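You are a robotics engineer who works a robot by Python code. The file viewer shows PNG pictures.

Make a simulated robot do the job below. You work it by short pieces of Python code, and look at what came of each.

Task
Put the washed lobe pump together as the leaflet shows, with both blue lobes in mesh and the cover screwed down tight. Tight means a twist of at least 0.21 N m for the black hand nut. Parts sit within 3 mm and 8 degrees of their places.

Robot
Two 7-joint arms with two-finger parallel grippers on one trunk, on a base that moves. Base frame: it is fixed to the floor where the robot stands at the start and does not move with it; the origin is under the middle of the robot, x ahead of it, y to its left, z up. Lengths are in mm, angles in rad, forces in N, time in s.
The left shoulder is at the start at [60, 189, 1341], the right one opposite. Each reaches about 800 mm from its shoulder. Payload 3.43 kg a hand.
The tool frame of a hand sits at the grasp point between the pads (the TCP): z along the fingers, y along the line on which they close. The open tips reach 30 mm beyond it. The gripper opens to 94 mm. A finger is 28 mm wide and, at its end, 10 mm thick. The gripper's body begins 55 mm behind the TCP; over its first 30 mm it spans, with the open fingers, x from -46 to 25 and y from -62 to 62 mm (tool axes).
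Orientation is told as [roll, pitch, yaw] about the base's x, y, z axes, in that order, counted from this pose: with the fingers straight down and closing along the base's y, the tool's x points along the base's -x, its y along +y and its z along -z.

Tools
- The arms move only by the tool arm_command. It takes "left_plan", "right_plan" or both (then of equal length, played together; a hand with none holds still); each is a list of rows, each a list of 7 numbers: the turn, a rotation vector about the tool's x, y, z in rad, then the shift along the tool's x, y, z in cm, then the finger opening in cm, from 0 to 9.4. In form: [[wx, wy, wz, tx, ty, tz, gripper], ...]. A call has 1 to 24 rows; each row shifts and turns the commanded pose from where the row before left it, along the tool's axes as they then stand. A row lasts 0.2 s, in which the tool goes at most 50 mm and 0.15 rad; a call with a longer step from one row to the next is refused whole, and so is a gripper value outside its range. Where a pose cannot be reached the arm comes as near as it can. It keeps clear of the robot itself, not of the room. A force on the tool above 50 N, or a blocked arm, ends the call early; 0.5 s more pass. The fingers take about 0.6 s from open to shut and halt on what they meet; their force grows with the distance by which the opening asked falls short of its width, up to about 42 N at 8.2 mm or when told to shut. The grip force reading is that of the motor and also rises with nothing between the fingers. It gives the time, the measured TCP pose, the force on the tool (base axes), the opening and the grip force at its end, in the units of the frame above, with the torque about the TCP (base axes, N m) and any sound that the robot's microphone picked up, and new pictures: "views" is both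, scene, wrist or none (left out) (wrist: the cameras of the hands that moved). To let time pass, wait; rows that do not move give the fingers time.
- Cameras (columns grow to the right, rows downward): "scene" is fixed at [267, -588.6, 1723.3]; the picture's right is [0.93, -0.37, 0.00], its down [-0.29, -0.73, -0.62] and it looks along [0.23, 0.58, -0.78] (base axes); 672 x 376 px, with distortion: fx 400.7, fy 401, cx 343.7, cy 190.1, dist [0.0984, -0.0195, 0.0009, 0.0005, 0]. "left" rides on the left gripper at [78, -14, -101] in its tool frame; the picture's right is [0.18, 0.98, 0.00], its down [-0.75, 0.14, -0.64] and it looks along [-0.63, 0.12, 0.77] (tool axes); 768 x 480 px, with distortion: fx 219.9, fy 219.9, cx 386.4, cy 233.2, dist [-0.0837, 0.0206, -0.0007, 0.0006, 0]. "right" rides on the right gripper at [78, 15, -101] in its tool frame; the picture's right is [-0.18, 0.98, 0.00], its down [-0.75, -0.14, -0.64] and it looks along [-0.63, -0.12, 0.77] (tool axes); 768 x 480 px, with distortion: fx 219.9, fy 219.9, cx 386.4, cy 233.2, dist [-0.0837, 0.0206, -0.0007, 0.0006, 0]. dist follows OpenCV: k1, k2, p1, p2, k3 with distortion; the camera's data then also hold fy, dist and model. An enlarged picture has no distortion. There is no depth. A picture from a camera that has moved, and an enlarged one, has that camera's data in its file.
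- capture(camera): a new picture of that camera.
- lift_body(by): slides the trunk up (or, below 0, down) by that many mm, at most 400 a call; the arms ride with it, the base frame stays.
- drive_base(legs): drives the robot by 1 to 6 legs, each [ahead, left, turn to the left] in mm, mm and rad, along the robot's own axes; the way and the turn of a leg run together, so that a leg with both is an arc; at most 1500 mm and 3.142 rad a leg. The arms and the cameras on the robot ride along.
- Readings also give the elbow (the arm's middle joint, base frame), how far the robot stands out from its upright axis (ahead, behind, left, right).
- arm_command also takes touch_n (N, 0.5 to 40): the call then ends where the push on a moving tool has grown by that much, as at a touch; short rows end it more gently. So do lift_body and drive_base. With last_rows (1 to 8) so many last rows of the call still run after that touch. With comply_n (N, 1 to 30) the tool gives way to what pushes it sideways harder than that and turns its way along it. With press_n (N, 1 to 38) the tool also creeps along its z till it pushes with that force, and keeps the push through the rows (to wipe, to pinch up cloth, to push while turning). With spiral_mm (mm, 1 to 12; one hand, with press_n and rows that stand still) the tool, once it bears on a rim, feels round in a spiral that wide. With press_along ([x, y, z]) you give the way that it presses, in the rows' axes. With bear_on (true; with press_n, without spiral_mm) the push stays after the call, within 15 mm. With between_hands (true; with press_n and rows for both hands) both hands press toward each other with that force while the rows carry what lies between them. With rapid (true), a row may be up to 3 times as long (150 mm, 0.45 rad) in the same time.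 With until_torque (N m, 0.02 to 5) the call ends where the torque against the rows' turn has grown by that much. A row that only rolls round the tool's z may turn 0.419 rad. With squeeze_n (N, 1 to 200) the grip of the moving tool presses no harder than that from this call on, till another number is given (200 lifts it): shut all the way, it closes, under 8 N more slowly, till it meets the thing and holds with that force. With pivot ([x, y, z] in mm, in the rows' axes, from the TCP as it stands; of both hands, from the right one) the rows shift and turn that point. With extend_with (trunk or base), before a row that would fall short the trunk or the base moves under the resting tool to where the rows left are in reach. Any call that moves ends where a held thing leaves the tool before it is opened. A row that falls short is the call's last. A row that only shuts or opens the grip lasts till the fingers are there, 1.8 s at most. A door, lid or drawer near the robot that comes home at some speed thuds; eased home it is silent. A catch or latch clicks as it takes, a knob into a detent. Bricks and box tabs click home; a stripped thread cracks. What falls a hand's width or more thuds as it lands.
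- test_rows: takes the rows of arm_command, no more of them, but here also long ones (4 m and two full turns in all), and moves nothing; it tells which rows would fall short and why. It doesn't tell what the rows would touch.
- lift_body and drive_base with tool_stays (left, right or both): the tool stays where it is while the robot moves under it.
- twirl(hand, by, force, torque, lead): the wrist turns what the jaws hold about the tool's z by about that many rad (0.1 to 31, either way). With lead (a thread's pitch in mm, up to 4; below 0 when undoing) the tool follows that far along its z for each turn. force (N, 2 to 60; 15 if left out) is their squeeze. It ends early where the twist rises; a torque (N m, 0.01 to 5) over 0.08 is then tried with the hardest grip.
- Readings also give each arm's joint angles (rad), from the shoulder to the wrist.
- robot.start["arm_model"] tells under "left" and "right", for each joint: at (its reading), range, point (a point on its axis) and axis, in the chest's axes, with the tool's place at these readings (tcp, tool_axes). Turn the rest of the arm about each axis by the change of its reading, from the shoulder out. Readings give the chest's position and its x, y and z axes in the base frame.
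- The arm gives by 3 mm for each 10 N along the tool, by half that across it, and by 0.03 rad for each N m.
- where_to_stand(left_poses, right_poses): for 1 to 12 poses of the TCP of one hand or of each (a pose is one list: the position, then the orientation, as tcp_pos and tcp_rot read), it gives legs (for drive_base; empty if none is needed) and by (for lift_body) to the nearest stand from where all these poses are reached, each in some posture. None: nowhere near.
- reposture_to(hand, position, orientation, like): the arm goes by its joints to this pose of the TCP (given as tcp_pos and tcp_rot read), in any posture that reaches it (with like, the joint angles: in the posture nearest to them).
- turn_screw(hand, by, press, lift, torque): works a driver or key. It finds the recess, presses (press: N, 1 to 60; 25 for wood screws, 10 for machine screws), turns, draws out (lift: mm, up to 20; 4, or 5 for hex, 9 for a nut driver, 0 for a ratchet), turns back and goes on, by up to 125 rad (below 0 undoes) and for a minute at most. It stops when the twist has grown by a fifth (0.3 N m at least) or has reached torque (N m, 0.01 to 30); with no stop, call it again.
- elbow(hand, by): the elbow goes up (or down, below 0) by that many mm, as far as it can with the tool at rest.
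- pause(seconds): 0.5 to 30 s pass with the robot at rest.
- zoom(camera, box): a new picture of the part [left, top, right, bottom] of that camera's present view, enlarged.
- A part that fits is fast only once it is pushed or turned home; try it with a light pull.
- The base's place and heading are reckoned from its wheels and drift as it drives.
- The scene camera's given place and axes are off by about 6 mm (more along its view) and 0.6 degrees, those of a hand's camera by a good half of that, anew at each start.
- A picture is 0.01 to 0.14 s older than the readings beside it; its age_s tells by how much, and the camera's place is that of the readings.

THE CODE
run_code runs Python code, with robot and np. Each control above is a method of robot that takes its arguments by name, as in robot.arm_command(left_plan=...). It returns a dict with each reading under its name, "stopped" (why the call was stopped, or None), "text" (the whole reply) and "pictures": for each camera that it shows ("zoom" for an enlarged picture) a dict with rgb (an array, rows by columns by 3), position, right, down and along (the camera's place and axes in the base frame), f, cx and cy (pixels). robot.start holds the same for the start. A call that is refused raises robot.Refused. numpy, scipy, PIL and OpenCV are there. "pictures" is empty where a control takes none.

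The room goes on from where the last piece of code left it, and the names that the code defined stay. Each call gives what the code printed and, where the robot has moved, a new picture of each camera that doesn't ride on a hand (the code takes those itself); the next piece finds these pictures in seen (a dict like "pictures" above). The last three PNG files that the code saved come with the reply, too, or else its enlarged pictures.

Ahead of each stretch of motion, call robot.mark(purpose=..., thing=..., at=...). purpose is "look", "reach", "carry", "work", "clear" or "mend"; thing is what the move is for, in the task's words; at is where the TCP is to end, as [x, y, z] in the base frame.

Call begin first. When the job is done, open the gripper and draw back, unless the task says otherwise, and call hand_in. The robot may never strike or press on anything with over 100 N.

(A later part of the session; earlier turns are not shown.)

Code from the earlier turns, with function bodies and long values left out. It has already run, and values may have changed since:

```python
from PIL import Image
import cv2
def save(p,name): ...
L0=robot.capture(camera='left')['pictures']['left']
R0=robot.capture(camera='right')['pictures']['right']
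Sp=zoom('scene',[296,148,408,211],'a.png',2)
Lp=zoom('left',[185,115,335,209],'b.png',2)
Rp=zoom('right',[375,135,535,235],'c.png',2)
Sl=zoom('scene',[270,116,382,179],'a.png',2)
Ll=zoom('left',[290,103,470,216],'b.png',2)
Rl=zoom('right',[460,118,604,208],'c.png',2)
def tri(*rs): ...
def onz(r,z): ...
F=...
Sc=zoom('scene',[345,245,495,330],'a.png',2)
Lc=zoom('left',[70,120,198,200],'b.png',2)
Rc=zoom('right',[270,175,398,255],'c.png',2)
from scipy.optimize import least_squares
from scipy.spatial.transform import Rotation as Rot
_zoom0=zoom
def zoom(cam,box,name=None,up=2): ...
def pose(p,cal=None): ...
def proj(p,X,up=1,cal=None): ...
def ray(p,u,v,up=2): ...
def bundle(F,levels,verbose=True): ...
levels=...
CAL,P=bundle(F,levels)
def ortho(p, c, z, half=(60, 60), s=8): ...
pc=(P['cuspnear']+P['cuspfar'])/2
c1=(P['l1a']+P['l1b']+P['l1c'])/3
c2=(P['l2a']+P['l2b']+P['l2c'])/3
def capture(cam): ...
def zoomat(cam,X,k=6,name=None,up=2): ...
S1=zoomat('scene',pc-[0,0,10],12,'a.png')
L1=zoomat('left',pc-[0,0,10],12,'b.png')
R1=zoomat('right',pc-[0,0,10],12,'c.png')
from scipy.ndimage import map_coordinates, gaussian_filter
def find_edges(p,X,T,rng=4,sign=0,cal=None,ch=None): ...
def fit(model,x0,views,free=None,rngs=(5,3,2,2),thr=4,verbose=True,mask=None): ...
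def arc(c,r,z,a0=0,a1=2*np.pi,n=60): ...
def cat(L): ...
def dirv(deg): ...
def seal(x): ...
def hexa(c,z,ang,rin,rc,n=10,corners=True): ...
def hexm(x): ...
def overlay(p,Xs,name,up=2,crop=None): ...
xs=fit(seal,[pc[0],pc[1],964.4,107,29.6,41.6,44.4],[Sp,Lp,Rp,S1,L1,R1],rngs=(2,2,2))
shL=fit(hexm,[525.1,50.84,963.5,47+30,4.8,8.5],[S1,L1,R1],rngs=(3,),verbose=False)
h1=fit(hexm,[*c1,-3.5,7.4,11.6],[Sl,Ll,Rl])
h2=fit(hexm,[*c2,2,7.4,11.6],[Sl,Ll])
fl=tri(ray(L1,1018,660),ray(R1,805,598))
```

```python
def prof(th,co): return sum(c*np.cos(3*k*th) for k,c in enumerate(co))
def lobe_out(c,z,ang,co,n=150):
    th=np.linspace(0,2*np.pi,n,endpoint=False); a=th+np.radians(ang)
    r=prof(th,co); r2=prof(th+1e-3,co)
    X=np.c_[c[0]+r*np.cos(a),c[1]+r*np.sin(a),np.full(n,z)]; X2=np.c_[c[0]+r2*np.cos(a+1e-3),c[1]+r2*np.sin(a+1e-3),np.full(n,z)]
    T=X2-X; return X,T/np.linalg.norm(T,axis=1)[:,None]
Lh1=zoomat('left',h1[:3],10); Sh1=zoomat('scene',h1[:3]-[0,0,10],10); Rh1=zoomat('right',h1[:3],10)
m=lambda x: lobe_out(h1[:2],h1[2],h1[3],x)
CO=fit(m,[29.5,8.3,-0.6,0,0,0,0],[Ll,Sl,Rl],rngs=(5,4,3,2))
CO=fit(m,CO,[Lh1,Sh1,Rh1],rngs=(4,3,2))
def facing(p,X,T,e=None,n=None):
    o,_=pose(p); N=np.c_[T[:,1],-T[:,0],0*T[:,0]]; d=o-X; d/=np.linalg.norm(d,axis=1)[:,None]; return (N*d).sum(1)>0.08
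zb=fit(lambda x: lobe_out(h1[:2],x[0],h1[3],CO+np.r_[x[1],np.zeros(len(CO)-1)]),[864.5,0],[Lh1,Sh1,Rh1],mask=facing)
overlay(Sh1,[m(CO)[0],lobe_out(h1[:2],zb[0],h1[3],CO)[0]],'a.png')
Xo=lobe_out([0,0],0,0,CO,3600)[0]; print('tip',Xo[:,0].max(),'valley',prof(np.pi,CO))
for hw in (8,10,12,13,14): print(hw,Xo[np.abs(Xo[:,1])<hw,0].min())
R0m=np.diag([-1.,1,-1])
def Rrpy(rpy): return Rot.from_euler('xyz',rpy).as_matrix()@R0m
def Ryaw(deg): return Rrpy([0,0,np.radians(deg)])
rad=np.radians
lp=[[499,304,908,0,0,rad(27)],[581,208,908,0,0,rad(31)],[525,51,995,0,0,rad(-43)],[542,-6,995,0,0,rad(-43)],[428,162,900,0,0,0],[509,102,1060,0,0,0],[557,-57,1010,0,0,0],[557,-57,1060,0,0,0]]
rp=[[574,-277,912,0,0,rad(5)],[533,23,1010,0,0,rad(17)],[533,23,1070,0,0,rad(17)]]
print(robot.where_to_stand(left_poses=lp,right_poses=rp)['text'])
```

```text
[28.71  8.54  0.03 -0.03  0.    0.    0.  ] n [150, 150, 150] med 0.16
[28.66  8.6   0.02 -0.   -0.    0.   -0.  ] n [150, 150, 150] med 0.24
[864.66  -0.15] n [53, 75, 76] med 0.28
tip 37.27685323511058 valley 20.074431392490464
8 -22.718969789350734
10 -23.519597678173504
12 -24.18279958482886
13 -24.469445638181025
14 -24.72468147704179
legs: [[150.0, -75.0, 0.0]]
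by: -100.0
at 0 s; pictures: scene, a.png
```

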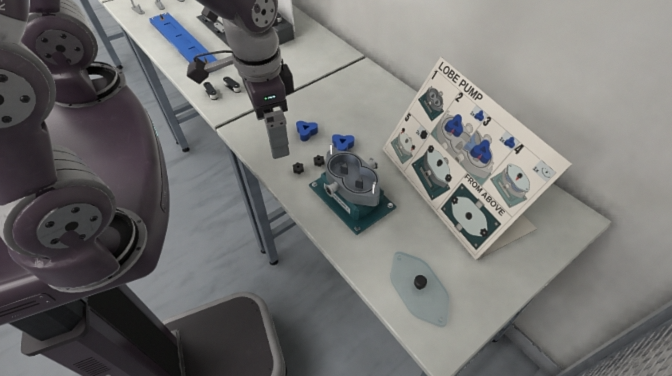

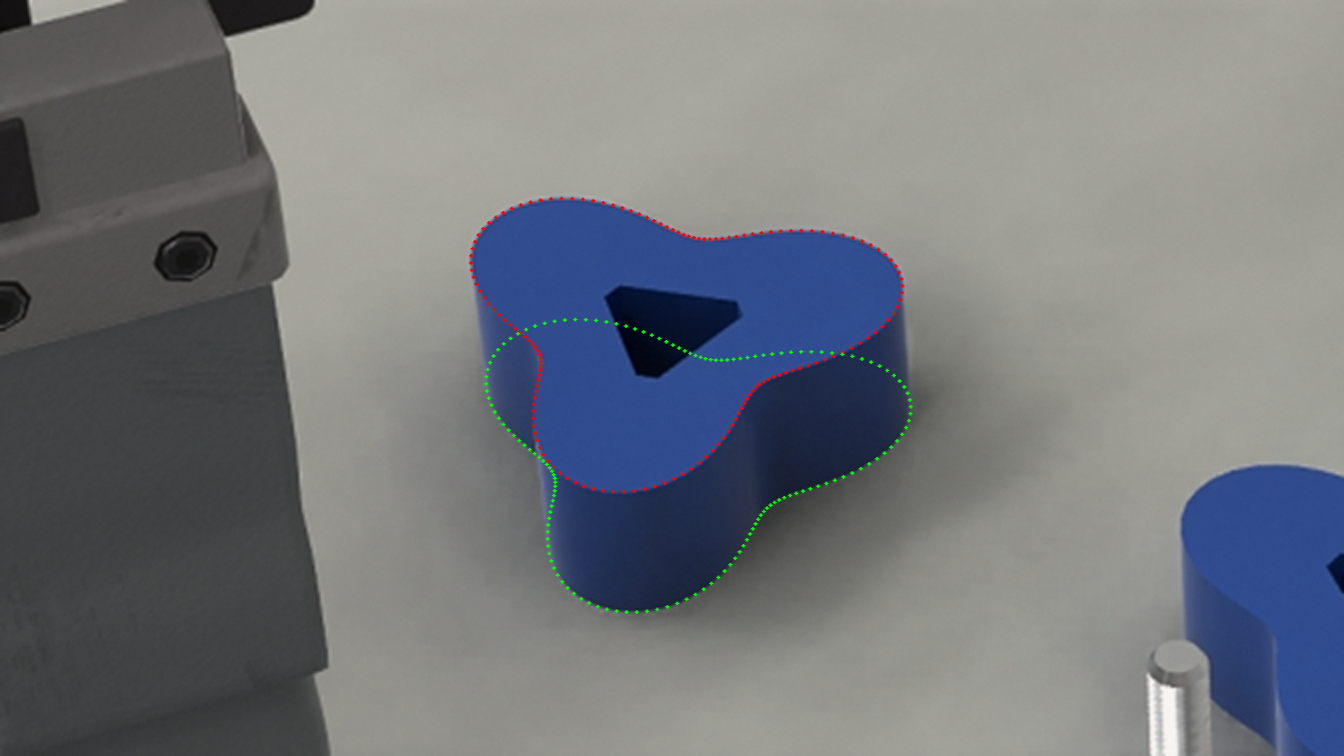

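```python
AM=robot.start['arm_model']
def fk(hand,q,pts=False):
    m=AM[hand]; R=np.eye(3); t=np.zeros(3); out=[]
    for a0,pt,ax,qi in zip(m['at'],m['point'],m['axis'],q):
        pt=np.array(pt); ax=np.array(ax)/np.linalg.norm(ax); out.append(R@pt+t)
        Rj=Rot.from_rotvec(ax*(qi-a0)).as_matrix(); t=t+R@(pt-Rj@pt); R=R@Rj
    p=R@np.array(m['tcp'])+t; Rt=R@np.array(m['tool_axes']).T
    return (p,Rt,np.array(out)) if pts else (p,Rt)
def ik(hand,pos,R,chest):
    m=AM[hand]; rg=np.array(m['range']); mid=rg.mean(1); q0=np.array(m['at'])
    def r(q):
        p,Rt=fk(hand,q); return np.r_[p+chest-pos,300*Rot.from_matrix(Rt.T@R).as_rotvec(),1.0*((q-mid)/(rg[:,1]-mid))**3]
    s=least_squares(r,q0,bounds=(rg[:,0],rg[:,1])); return s.x,np.linalg.norm(s.fun[:6]),np.min(np.minimum(s.x-rg[:,0],rg[:,1]-s.x))
rp2=rp+[[428,162,900,0,0,.5],[557,-57,1010,0,0,0],[557,-57,1060,0,0,0]]
for ch in ([0,0,1340],[0,0,1290],[0,0,1240],[0,0,1190],[80,0,1290],[80,0,1240],[150,-75,1240]):
    print(ch)
    for h,ps in (('left',lp),('right',rp2)):
        print('  ',h,[tuple(round(float(v),2) for v in ik(h,np.array(p[:3]),Rrpy(p[3:]),np.array(ch))[1:]) for p in ps])
for p in lp: print('L',p[:3],robot.where_to_stand(left_poses=[p])['text'].replace('\n',' '))
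for p in rp2: print('R',p[:3],robot.where_to_stand(right_poses=[p])['text'].replace('\n',' '))
S0=capture('scene')
for nm,q in dict(edge1=(218,130),edge2=(425,372),leafL=(383,149),leafR=(476,260),leafback=(536,228)).items(): print(nm,onz(ray(S0,*q,1),864.7))
print('leaflet top R',tri(ray(S0,572,163,1),ray(L0,120,344,1)))
```

```text
[0, 0, 1340]
   left [(0.0, 0.54), (0.01, 0.22), (0.0, 0.38), (0.01, 0.23), (0.0, 0.77), (0.0, 0.4), (0.02, 0.04), (0.02, 0.01)]
   right [(0.01, 0.22), (0.01, 0.23), (0.01, 0.16), (0.01, 0.29), (0.01, 0.25), (0.01, 0.19)]
[0, 0, 1290]
   left [(0.0, 0.53), (0.01, 0.24), (0.0, 0.33), (0.01, 0.19), (0.0, 0.78), (0.0, 0.31), (0.02, 0.01), (5.46, 0.0)]
   right [(0.01, 0.24), (0.01, 0.18), (0.01, 0.09), (0.01, 0.3), (0.01, 0.19), (0.01, 0.12)]
[0, 0, 1240]
   left [(0.0, 0.48), (0.01, 0.22), (0.01, 0.25), (0.01, 0.12), (0.0, 0.76), (0.01, 0.21), (5.46, 0.0), (16.47, 0.0)]
   right [(0.01, 0.21), (0.01, 0.1), (0.49, 0.0), (0.01, 0.28), (0.01, 0.12), (0.01, 0.02)]
[0, 0, 1190]
   left [(0.0, 0.41), (0.01, 0.17), (0.01, 0.16), (0.01, 0.04), (0.0, 0.68), (0.01, 0.09), (16.47, 0.0), (30.76, 0.0)]
   right [(0.01, 0.16), (0.01, 0.01), (16.84, 0.0), (0.01, 0.23), (0.01, 0.02), (11.37, 0.0)]
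[80, 0, 1290]
   left [(0.0, 0.76), (0.0, 0.57), (0.0, 0.58), (0.0, 0.46), (0.0, 0.89), (0.0, 0.53), (0.0, 0.31), (0.01, 0.23)]
   right [(0.0, 0.56), (0.0, 0.43), (0.0, 0.32), (0.0, 0.53), (0.0, 0.46), (0.0, 0.37)]
[80, 0, 1240]
   left [(0.0, 0.73), (0.0, 0.52), (0.0, 0.48), (0.0, 0.37), (0.0, 0.73), (0.0, 0.41), (0.01, 0.23), (0.01, 0.13)]
   right [(0.0, 0.51), (0.0, 0.34), (0.01, 0.21), (0.0, 0.49), (0.0, 0.37), (0.0, 0.26)]
[150, -75, 1240]
   left [(0.0, 0.81), (0.0, 0.71), (0.0, 0.62), (0.0, 0.62), (0.0, 0.65), (0.0, 0.47), (0.0, 0.51), (0.0, 0.39)]
   right [(0.0, 0.76), (0.0, 0.39), (0.01, 0.25), (0.0, 0.4), (0.0, 0.46), (0.0, 0.35)]
L [499, 304, 908] legs: [] by: -100.0
L [581, 208, 908] legs: [[75.0, 0.0, 0.0]] by: -100.0
L [525, 51, 995] legs: [[75.0, 0.0, 0.0]] by: 0.0
L [542, -6, 995] legs: [[75.0, 0.0, 0.0]] by: 0.0
L [428, 162, 900] legs: [] by: 0.0
L [509, 102, 1060] legs: [] by: 0.0
L [557, -57, 1010] legs: [[75.0, -75.0, 0.0]] by: 0.0
L [557, -57, 1060] legs: [[75.0, -75.0, 0.0]] by: 0.0
R [574, -277, 912] legs: [[75.0, 0.0, 0.0]] by: -100.0
R [533, 23, 1010] legs: [[75.0, 0.0, 0.0]] by: 0.0
R [533, 23, 1070] legs: [[75.0, 0.0, 0.0]] by: 0.0
R [428, 162, 900] legs: [[75.0, 75.0, 0.0]] by: 0.0
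R [557, -57, 1010] legs: [[75.0, 0.0, 0.0]] by: 0.0
R [557, -57, 1060] legs: [[75.0, 0.0, 0.0]] by: 0.0
edge1 [250.75 416.53 864.7 ]
edge2 [ 499.44 -437.25  864.7 ]
leafL [689.45 152.74 864.7 ]
leafR [ 734.78 -264.51  864.7 ]
leafback [ 922.76 -241.31  864.7 ]
leaflet top R (array([ 881.64, -249.01, 1127.37]), [1.1537665448658119, 1.1537665448656882])
at 0 s; pictures: scene
```

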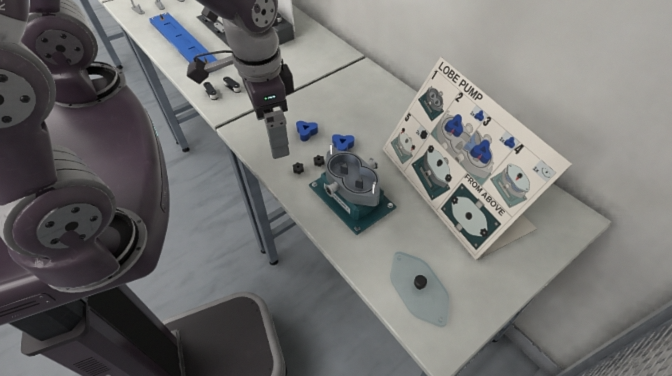

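```python
ST=dict(robot.start)
def cur(h): return np.array(ST[h+'_tcp_pos'],float),Rrpy(ST[h+'_tcp_rot'])
CMD={h:cur(h) for h in ('left','right')}; GR={'left':9.4,'right':9.4}
def mkrows(p0,R0,seq):
    rows=[]
    for p,R,g in seq:
        p=np.array(p,float)
        rows.append([*map(float,Rot.from_matrix(R0.T@R).as_rotvec()),*map(float,R0.T@(p-p0)/10),float(g)]); p0,R0=p,R
    return rows
print(robot.test_rows(right_plan=mkrows(*cur('right'),[(p[:3],Rrpy(p[3:]),9.4) for p in rp2]))['text'])
print(robot.test_rows(left_plan=mkrows(*cur('left'),[(p[:3],Rrpy(p[3:]),9.4) for p in lp]))['text'])
for nm,q,z in [('leg',(273,262),0),('leg2',(262,250),0),('basefront',(262,297),200),('basefront2',(287,372),200)]: print(nm,onz(ray(S0,*q,1),z))
print(tri(ray(S0,262,297,1),ray(R0,436,33,1)))
```

```text
every row is in reach
left hand would fall short: row 7 (row 7: the arm would meet the other arm; short by 16.0 mm and 0.0 rad; another posture of the arm reaches the last pose; with extend_with the robot looks for a place from which the rows are in reach)
leg [299.71 411.09   0.  ]
leg2 [267.56 495.01   0.  ]
basefront [214.55 161.38 200.  ]
basefront2 [ 228.49 -140.67  200.  ]
(array([216.47, 162.66, 197.17]), [2.0219662643443916, 2.021966264344436])
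at 0 s; pictures: scene
```

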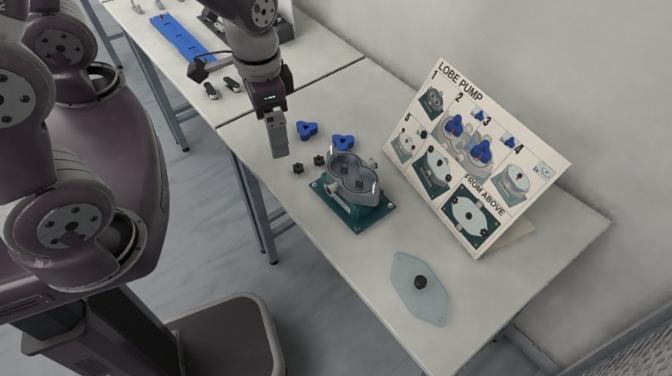

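```python
from scipy.spatial.transform import Slerp
def upd(r):
    ST.update({k:v for k,v in r.items() if k not in('pictures',)}); return r
def show(r,h):
    print('t',r['time_s'],'stop',r['stopped'],'| pos',r[h+'_tcp_pos'],'rot',np.degrees(r[h+'_tcp_rot']).round(2),'F',r[h+'_wrist_force'],'T',r[h+'_ft_torque'],'open',r[h+'_opening'],'grip',r[h+'_grasp_force'])
    known=('time_s','left_','right_','trunk','robot x','stands','chest')
    ex=[l for l in r['text'].split('\n') if l and not l.startswith(known)]
    if ex: print('   ',' | '.join(ex))
def path(h,wps,R1=None,g=None,step=40,rstep=0.13,rwin=(0,1),gwin=(0,0.8),start=None,blend=35,n=None):
    """smooth path through corner points wps (corners rounded); returns [(p,R,g)]"""
    p0,R0=cur(h) if start is None else start
    R1=R0 if R1 is None else R1; g0=GR[h]; g=g0 if g is None else g
    W=[p0]+[np.array(w,float) for w in wps]; D=[W[0]]
    for i in range(1,len(W)-1):
        a,b,c=W[i-1],W[i],W[i+1]; la=np.linalg.norm(a-b); lc=np.linalg.norm(c-b)
        A=b+(a-b)*min(blend/la,.5); C=b+(c-b)*min(blend/lc,.5)
        D+=[(1-t)**2*A+2*t*(1-t)*b+t*t*C for t in np.linspace(0,1,12)]
    D=np.array(D+[W[-1]]); s=np.r_[0,np.cumsum(np.linalg.norm(np.diff(D,axis=0),axis=1)+1e-9)]; s/=s[-1]
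    w=Rot.from_matrix(R0.T@R1).as_rotvec()
    for N in ([n] if n else range(2,49)):
        t=np.arange(N+1)/N; v=np.minimum(1,np.minimum(np.arange(N)+.6,N-np.arange(N)-.4)/min(2.6,N/2)); u=np.r_[0,np.cumsum(v)]/v.sum()
        Pp=np.array([np.interp(u,s,D[:,k]) for k in range(3)]).T
        ur=np.clip((u-rwin[0])/(rwin[1]-rwin[0]),0,1); ug=np.clip((u-gwin[0])/(gwin[1]-gwin[0]),0,1)
        if np.linalg.norm(np.diff(Pp,axis=0),axis=1).max()<=step and np.diff(ur).max()*np.linalg.norm(w)<=rstep: break
    return [(Pp[i],R0@Rot.from_rotvec(w*ur[i]).as_matrix(),g if u[i]>=gwin[0] else g0) for i in range(1,N+1)]
def run(h,seq,start=None,**kw):
    p0,R0=cur(h) if start is None else start
    rows=mkrows(p0,R0,seq)
    for i in range(0,len(rows),24):
        r=upd(robot.arm_command(**{h+'_plan':rows[i:i+24]},**kw))
        if r['stopped']: break
    GR[h]=seq[-1][2]; show(r,h); return r
def go(h,wps,R1=None,g=None,kw={},**pk): return run(h,path(h,wps,R1,g,**pk),**kw)
def mark(purpose,thing,at): robot.mark(purpose=purpose,thing=thing,at=[float(round(a,1)) for a in at])
OFF=6.2
g1=np.r_[h1[:2]+OFF*dirv(h1[3]+120),h1[2]+30-11]; print(g1)
mark('reach','first blue lobe',g1)
r=go('left',[g1+[0,0,110],g1+[0,0,42]],Ryaw(h1[3]+30),8.0)
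print(r['left_joint angles'],r['chest position'],r['right_tcp_pos'])
La=capture('left'); save(La,'l.png')
La1=zoomat('left',h1[:3],3,'b.png'); Sa=zoomat('scene',h1[:3]+[0,0,30],6,'a.png')
```

```text
[496.36 309.45 908.9 ]
t 2.5 stop None | pos [494.6, 308.9, 948.7] rot [ 0.06  0.   26.81] F [-0.2, -0.7, -0.5] T [0.02, -0.03, 0.02] open 80.0 grip 0.0
    left joints allow a turn about the tool's z of: [3.142, -2.793]
[0.269, 1.148, 0.318, 1.253, 0.0, 0.421, 0.197] [2.1, 1.4, 1340.4] [345.3, -55.3, 1255.3]
at 3 s; pictures: scene, l.png, b.png, a.png
```

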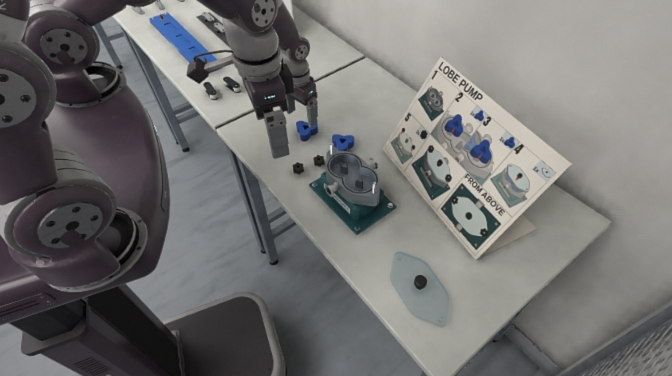

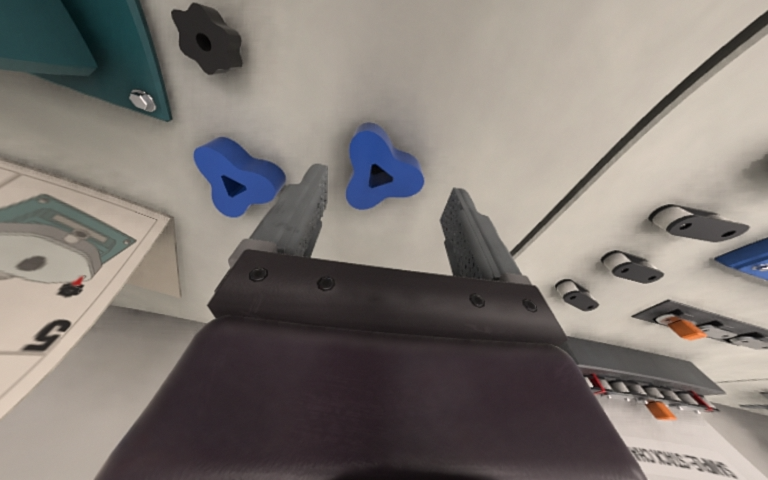

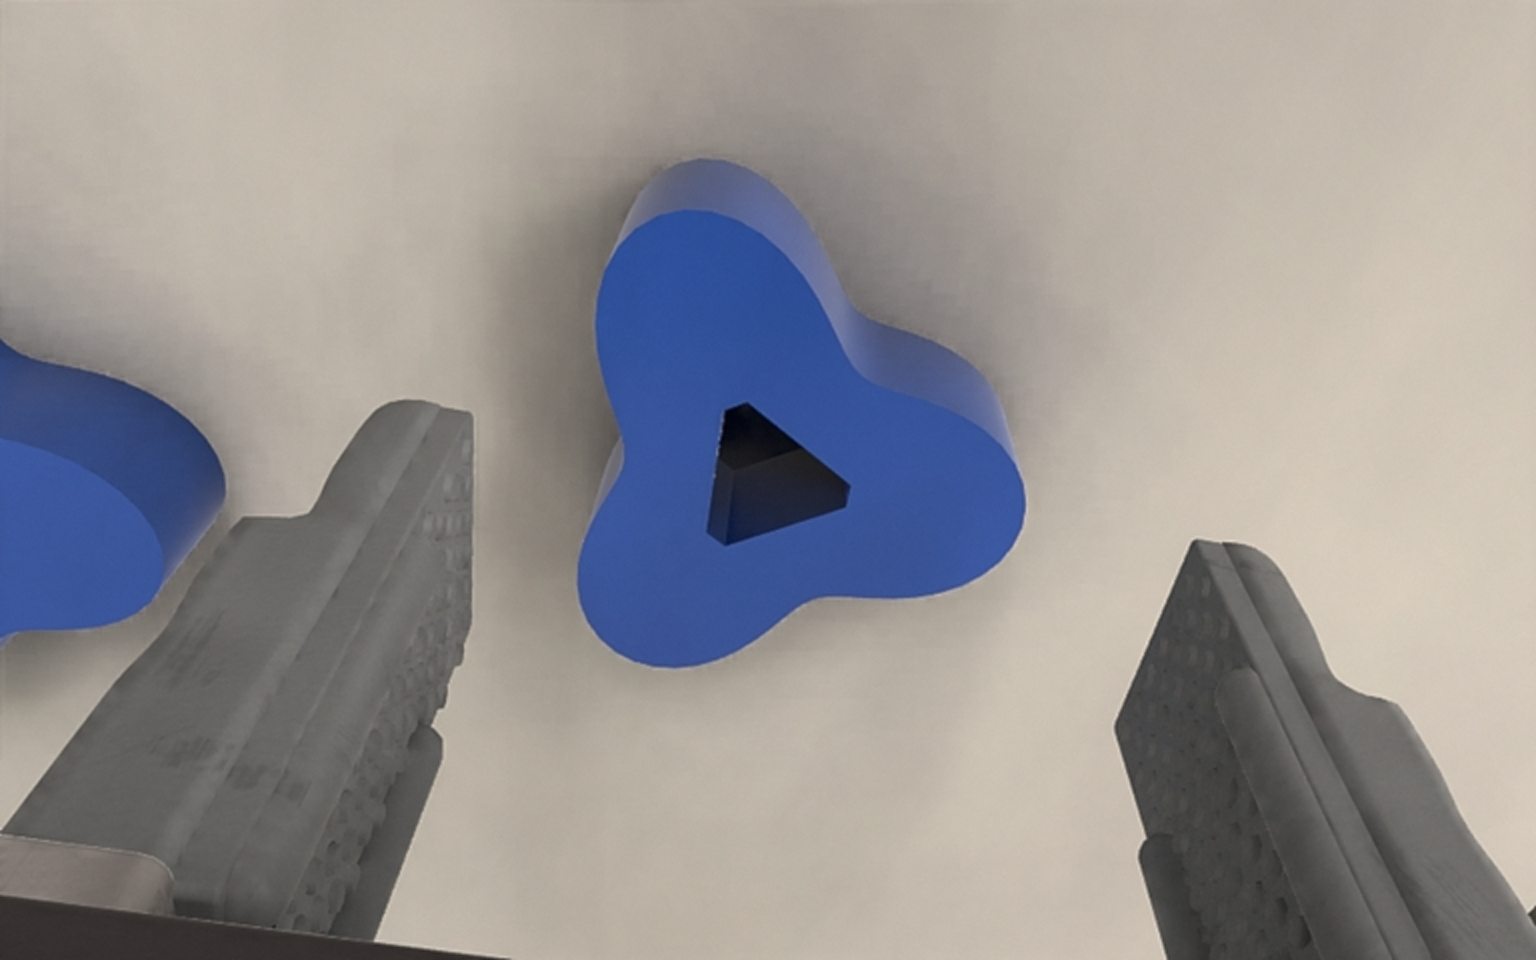

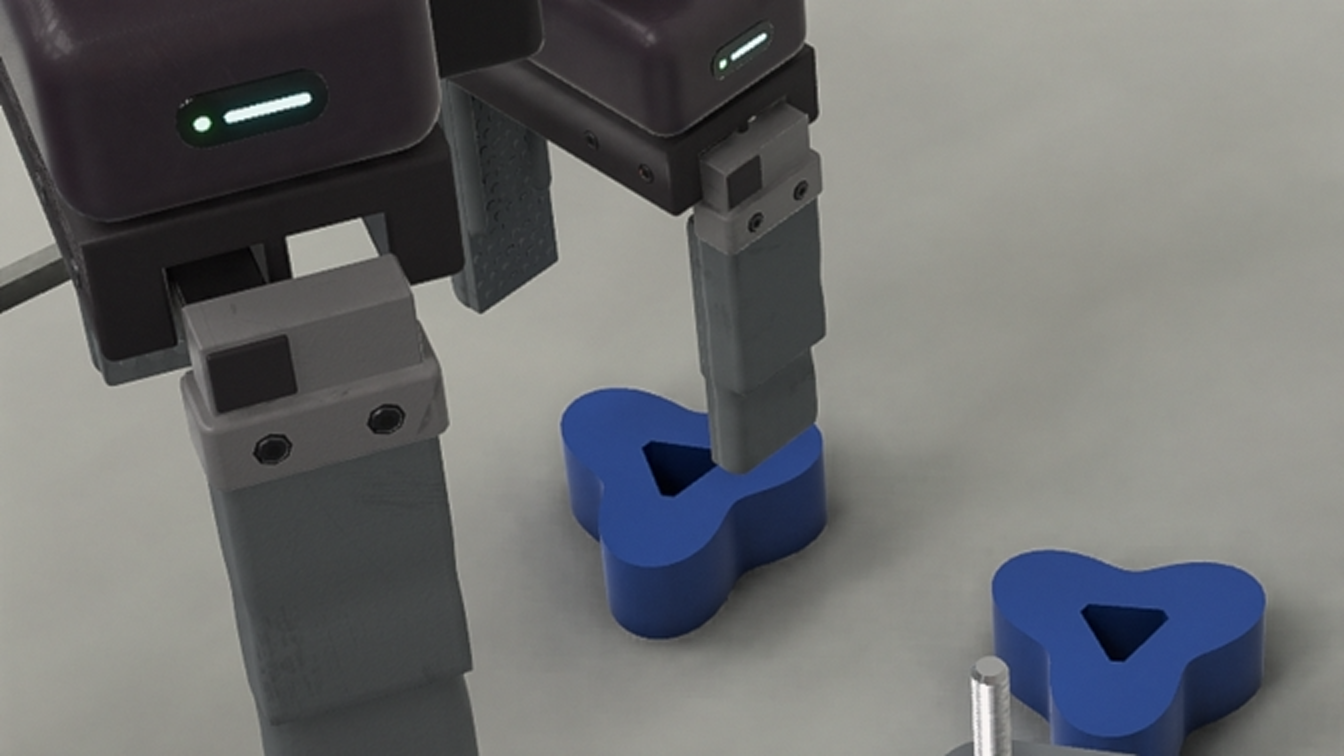

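```python
CO=np.array([28.66,8.6]); HL=25.0
def totool(h,X): p,R=cur(h); return (np.array(X)-p)@R
def tray(h,p,u,v,up=2):
    o,d=ray(p,u,v,up); P0,R=cur(h); return (o-P0)@R,d@R
for q,y in [((472,413),-40),((471,622),-40),((1196,541),40),((1116,727),40)]:
    o,d=tray('left',La1,*q); print(q,'on y',o+d*(y-o[1])/d[1],'on z30',o+d*(30-o[2])/d[2])
for qs,ql in [((481,313),(1196,541)),((557,260),(1116,727))]:
    X,e=tri(ray(Sa,*qs),ray(La1,*ql)); print('tri',totool('left',X),e)
def rigid(x,X,T):
    R=Rot.from_rotvec(np.radians([x[4],x[5],0])).as_matrix()@Rot.from_rotvec([0,0,np.radians(x[3])]).as_matrix()
    return X@R.T+x[:3],T@R.T
_LT=cat([lobe_out([0,0],0,0,CO),hexa(np.zeros(2),0,0,7.28,11.66,16)]); _LB=lobe_out([0,0],-HL,0,CO); _LM=cat([_LT,_LB]); NT=len(_LT[0])
def lobem(x): return rigid(x,*_LM)
def lmask(p,X,T,e,n):
    m=facing(p,X,T); m[:NT]=True
    # one side of the edge must be blue
    b=np.zeros(len(X),bool)
    for s in (-3,3):
        U=e+s*n; c=np.stack([map_coordinates(p['fl'][...,k],[U[:,1],U[:,0]],order=1,mode='nearest') for k in range(3)],-1)
        b|=c[:,2]>1.3*c[:,0]+5
    return m&b
x1=fit(lobem,[*h1[:4],0,0],[La1],free=range(4),rngs=(10,6,4,2,2),mask=lmask)
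x1f=fit(lobem,x1,[La1],rngs=(2,2),mask=lmask)
La2=zoomat('left',h2[:3],4)
x2=fit(lobem,[*h2[:4],0,0],[La2],free=range(4),rngs=(12,6,4,2,2),mask=lmask)
print(h1,h2); overlay(La1,[lobem(x1)[0]],'a.png')
print(robot.capture(camera='left')['text'])
```

```text
(472, 413) on y [ 20.06 -40.    21.82] on z30 [ 16.26 -41.7   30.  ]
(471, 622) on y [ -5.62 -40.    22.2 ] on z30 [-10.84 -41.61  30.  ]
(1196, 541) on y [18.   40.   25.56] on z30 [15.93 41.89 30.  ]
(1116, 727) on y [-8.88 40.   25.93] on z30 [-11.63  41.73  30.  ]
tri [19.93 37.62 20.43] [0.48997802824384756, 0.48997802824394077]
tri [-6.56 37.97 21.05] [0.8253573772846032, 0.8253573772847193]
[498.92 302.88 886.93  -3.24   0.     0.  ] n [240] med 0.11
[498.91 302.88 886.98  -3.25  -0.09   0.12] n [240] med 0.09
[581.06 206.75 886.69   1.4    0.     0.  ] n [255] med 0.14
[499.15 303.91 889.9   -3.25   7.26  11.63] [581.52 207.81 889.63   1.49   7.29  11.69]
taken
at 3 s; pictures: a.png
```

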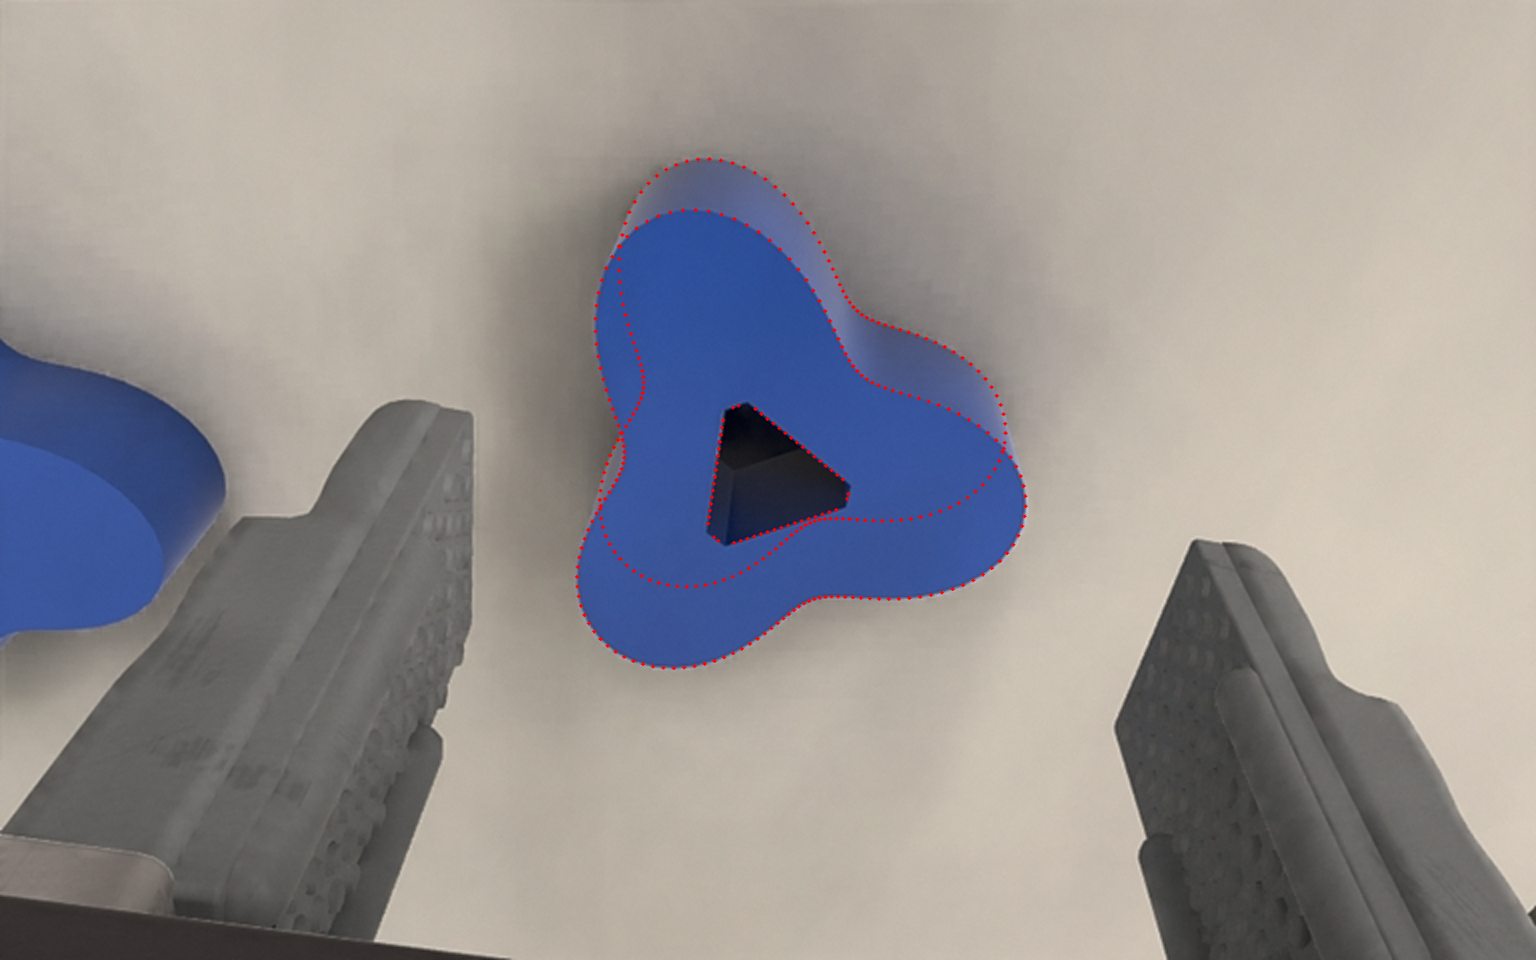

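```python
La1['dpos']=h1[:3]-x1[:3]
for qs,ql in [((481,313),(1196,541)),((557,260),(1116,727))]:
    X,e=tri(ray(Sa,*qs),ray(La1,*ql)); print('tri',totool('left',X-La1['dpos']),e)
p0=np.array(robot.start['left_tcp_pos']);R0_=Rrpy(robot.start['left_tcp_rot'])
for pp,q in [(Ll,(251,531)),(Lp,(1360,533)),(Ll,(1456,742))]:
    o,d=ray(pp,*q); o=(o-p0)@R0_; d=d@R0_; print(o,o+d*(30-o[2])/d[2])
Ra=zoomat('right',h1[:3]+[0,0,30],6,'a.png'); Sa2=zoomat('scene',h1[:3]+[0,0,30],12,'b.png')
pL,RL=cur('left')
def boxpts(x0,x1,y,z0,z1):
    s=np.linspace(0,1,12)[:,None]; C=np.array([[x0,y,z0],[x0,y,z1],[x1,y,z1],[x1,y,z0]])
    return np.vstack([C[i]*(1-s)+C[i+1]*s for i in range(3)])
B=np.vstack([boxpts(-14,14,y,0,30) for y in(-40,40)])@RL.T+pL+La1['dpos']
overlay(Ra,[B,lobem(np.r_[h1[:4],0,0])[0][:NT]],'a.png');overlay(Sa2,[B],'b.png');
```

```text
tri [16.71 41.06 28.13] [0.0950013057885787, 0.0950013057884791]
tri [-9.78 40.67 27.52] [0.14105211812109575, 0.14105211812116233]
[  76.55  -15.98 -102.57] [ 14.93 -50.14  30.  ]
[  76.55  -15.98 -102.57] [ 14.95 -50.05  30.  ]
[  76.55  -15.98 -102.57] [15.07 47.94 30.  ]
at 3 s; pictures: a.png, b.png
```

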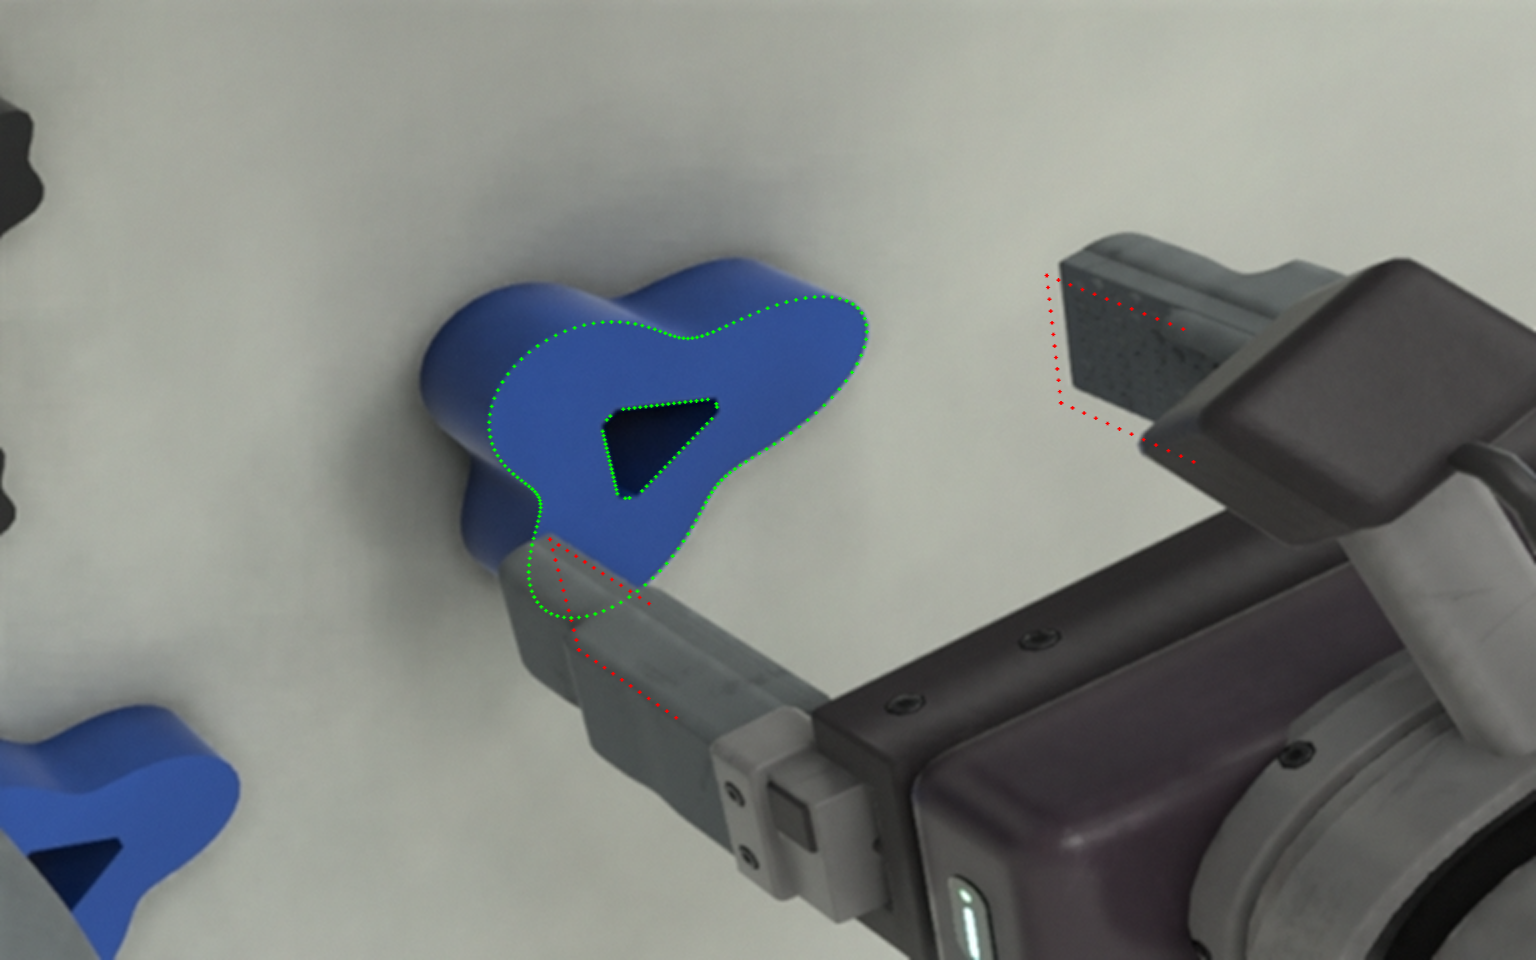

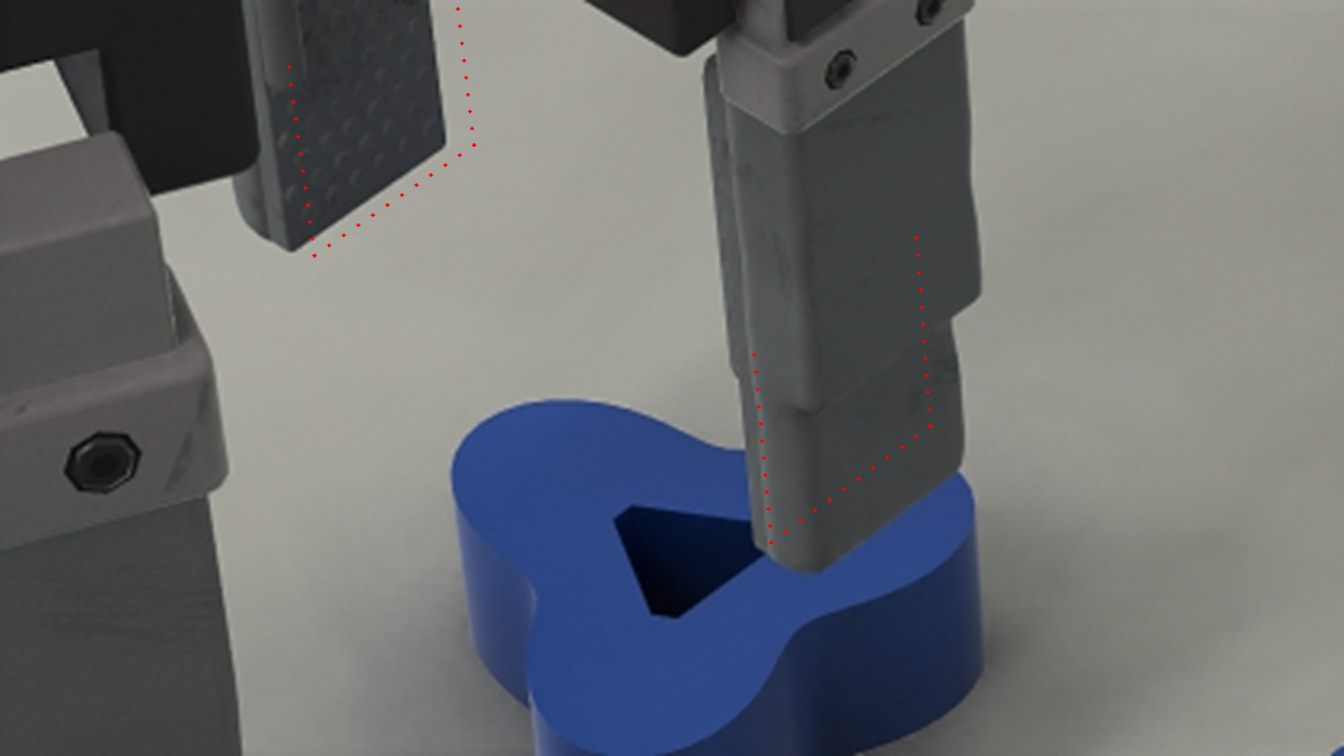

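```python
print('cam in tool now',totool('left',La1['position']),' at start',(L0['position']-p0)@R0_, (Ll['position']-p0)@R0_)
pr0=np.array(robot.start['right_tcp_pos']); print('right',totool('right',Ra['position']),(Rp['position']-pr0)@Rrpy(robot.start['right_tcp_rot']),Ra['position'],Rp['position'])
print(np.array([La1[k] for k in('right','down','along')])@RL*1000, np.array([Ll[k] for k in('right','down','along')])@R0_*1000)
xr=fit(lobem,[*h1[:4],0,0],[Ra],free=[0,1],rngs=(6,4,2),mask=lmask); Ra['dpos']=h1[:3]-xr[:3]
for qs,ql,qr in [((291,251),(1196,541),(1060,264)),((446,146),(1116,727),(1073,385)),((755,543),(472,413),(549,533))]:
    X,e=tri(ray(Sa2,*qs),ray(La1,*ql),ray(Ra,*qr)); print('tri',totool('left',X-La1['dpos']),np.round(e,2))
```

```text
cam in tool now [  77.66  -14.54 -101.11]  at start [  76.68  -16.18 -101.74] [  76.68  -16.18 -101.74]
right [  76.2    14.1  -101.66] [  76.2    14.2  -101.53] [ 269.3  -41.1 1357.1] [ 269.3  -41.5 1356.7]
[[ 181.58  983.46    0.58]
 [-754.66  139.66 -641.16]
 [-630.59  116.03  767.42]] [[ 185.58  982.61   -0.55]
 [-754.44  142.21 -640.83]
 [-629.65  119.3   767.64]]
[499.06 303.95 889.9   -3.25   0.     0.  ] n [246] med 0.11
tri [16.95 40.67 27.56] [0.19 0.22 0.3 ]
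tri [-10.49  41.12  28.52] [0.09 0.13 0.04]
tri [ 17.61 -41.09  27.05] [0.03 0.02 0.02]
at 3 s; pictures: none, as the robot has not moved
```

```python
def camR(p):
    R=np.array([p['right'],p['down'],p['along']],float).T; U,_,Vt=np.linalg.svd(R); return U@Vt
MR={'left':RL.T@camR(La1)}; MP={'left':np.array([77.66,-14.54,-101.11])-[3.3,-0.1,27.8]}
def tipframe(p):
    """middle between the fingertips, and the tool axes, in the frame of this picture"""
    R=camR(p)@MR[p['cam']].T; return np.array(p['position'])+p.get('dpos',0)-R@MP[p['cam']],R
del La1['dpos']
tp,tR=tipframe(La1)
d=np.r_[x1[:2]+OFF*dirv(x1[3]+120),x1[2]-11]-tp; print(d)
def rel(h,d,dyaw=0,g=None,kw={},**pk):
    p,R=cur(h); return go(h,[p+np.array(d)],Rot.from_rotvec([0,0,np.radians(dyaw)]).as_matrix()@R,g,kw,**pk)
def grip(h,g,n=1,**kw):
    r=upd(robot.arm_command(**{h+'_plan':[[0,0,0,0,0,0,g]]*n},**kw)); GR[h]=g; show(r,h); return r
mark('reach','first blue lobe',cur('left')[0]+d)
r=rel('left',d,step=16)
Lb=zoomat('left',x1[:3],3)
xb=fit(lobem,x1,[Lb],free=range(4),rngs=(12,6,4,2,2),mask=lmask)
tp,tR=tipframe(Lb); print('lobe in tip frame',(xb[:3]-tp)@tR)
overlay(Lb,[lobem(xb)[0]],'a.png'); Sb=zoomat('scene',h1[:3],10,'b.png')
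```

```text
[  4.43   1.07 -44.97]
t 4.8 stop None | pos [499.8, 310.7, 906.4] rot [ 0.06  0.11 26.81] F [0.0, -0.1, 0.0] T [0.01, -0.02, -0.02] open 80.0 grip 0.1
    left joints allow a turn about the tool's z of: [3.142, -2.793]
[498.2  302.45 887.96  -3.19   0.     0.  ] n [238] med 0.11
lobe in tip frame [ 0.47 -7.1  -9.22]
at 5 s; pictures: scene, a.png, b.png
```

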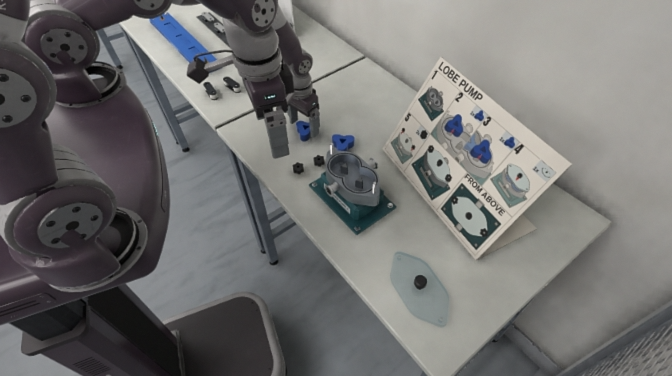

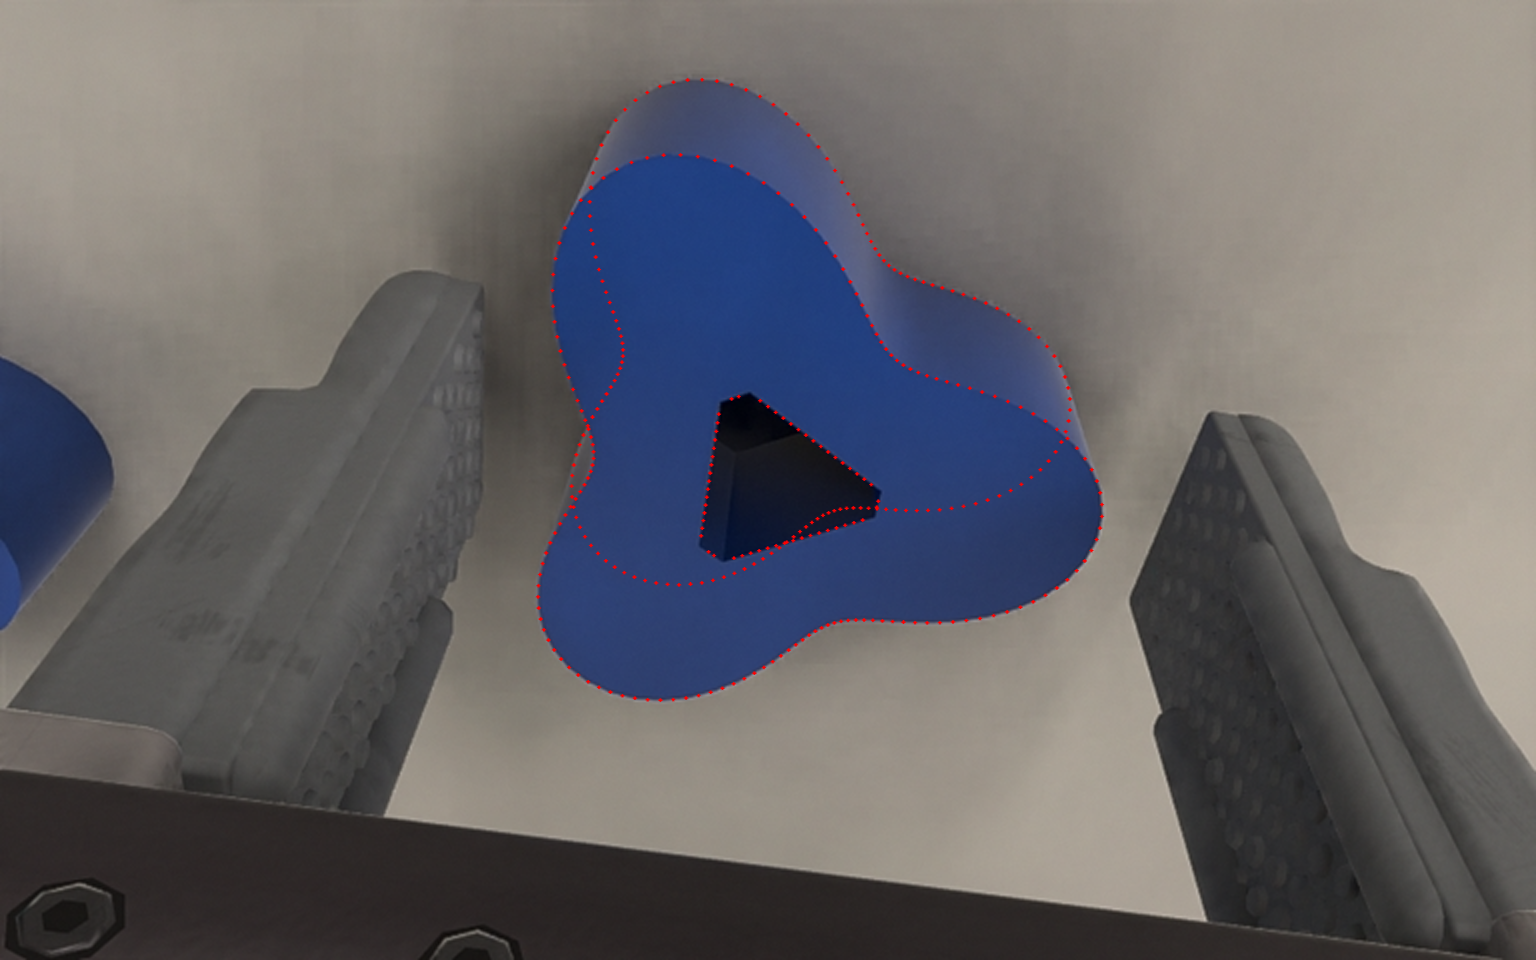

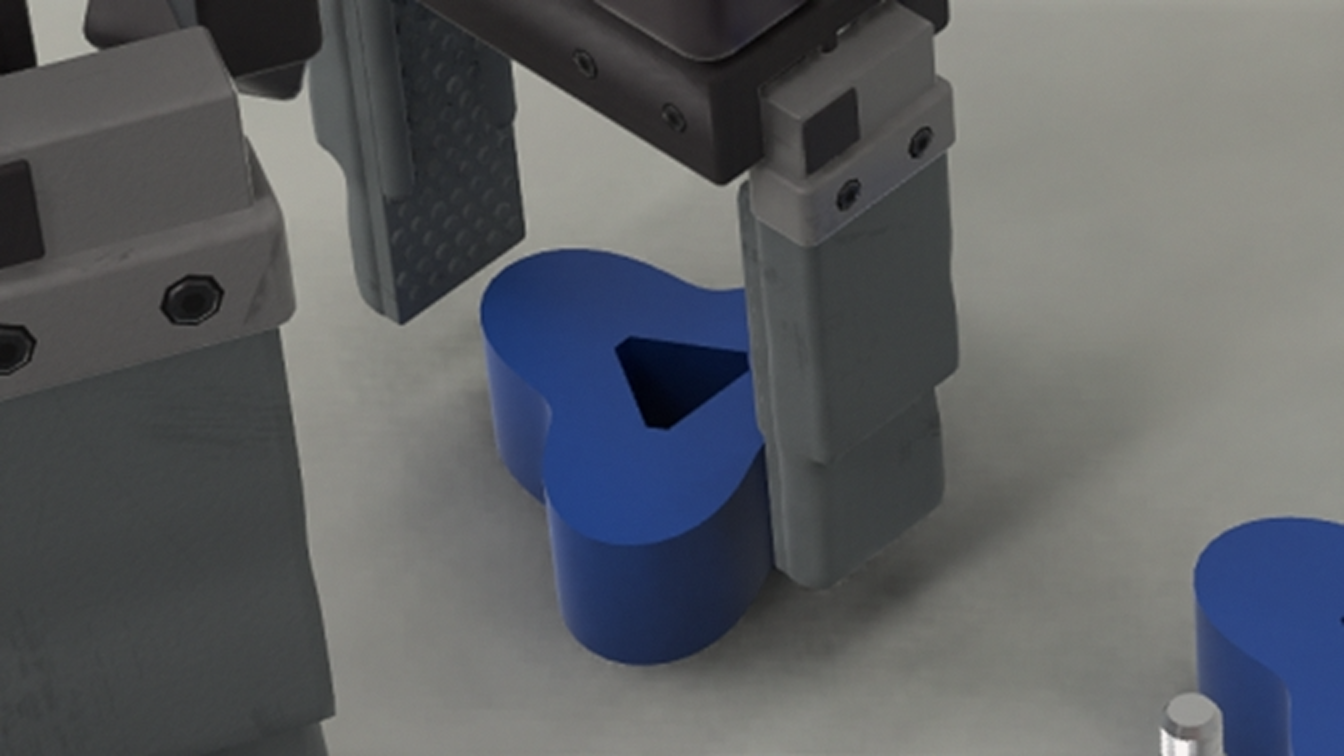

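```python
r=upd(robot.arm_command(left_plan=[[0,0,0,0.03,-0.08,0.15,7.0],[0,0,0,0,0,0,0]],squeeze_n=22)); GR['left']=0; show(r,'left')
def lobe_in_hand(guess=None,name='a.png',rngs=(12,6,4,2,2)):
    f=capture('left'); tp,tR=tipframe(f)
    g=np.array([0,-6.2,-10.5]) if guess is None else guess
    c=tp+tR@g; p=zoomat('left',c,3)
    x=np.r_[c,np.degrees(np.arctan2(tR[1,1],tR[0,1])),0,0]
    x=fit(lobem,x,[p],free=range(4),rngs=rngs[:2],mask=lmask,verbose=False); x=fit(lobem,x,[p],rngs=rngs[2:],mask=lmask)
    tp,tR=tipframe(p); inh=(x[:3]-tp)@tR
    print('lobe in tip frame',inh,'yaw rel',round(x[3]-np.degrees(np.arctan2(tR[1,1],tR[0,1])),2))
    if name: overlay(p,[lobem(x)[0]],name)
    return x,p,inh
xh,ph,inh=lobe_in_hand()
```

```text
t 6.1 stop None | pos [499.5, 308.9, 907.0] rot [ 0.11  0.17 26.7 ] F [-0.3, -0.6, 0.5] T [-0.01, -0.02, -0.02] open 61.5 grip 19.4
    left joints allow a turn about the tool's z of: [3.142, -2.793]
[498.43 301.75 888.27 116.69   0.06   0.18] n [237] med 0.14
lobe in tip frame [ -0.14  -6.56 -10.24] yaw rel -0.17
at 6 s; pictures: scene, a.png
```

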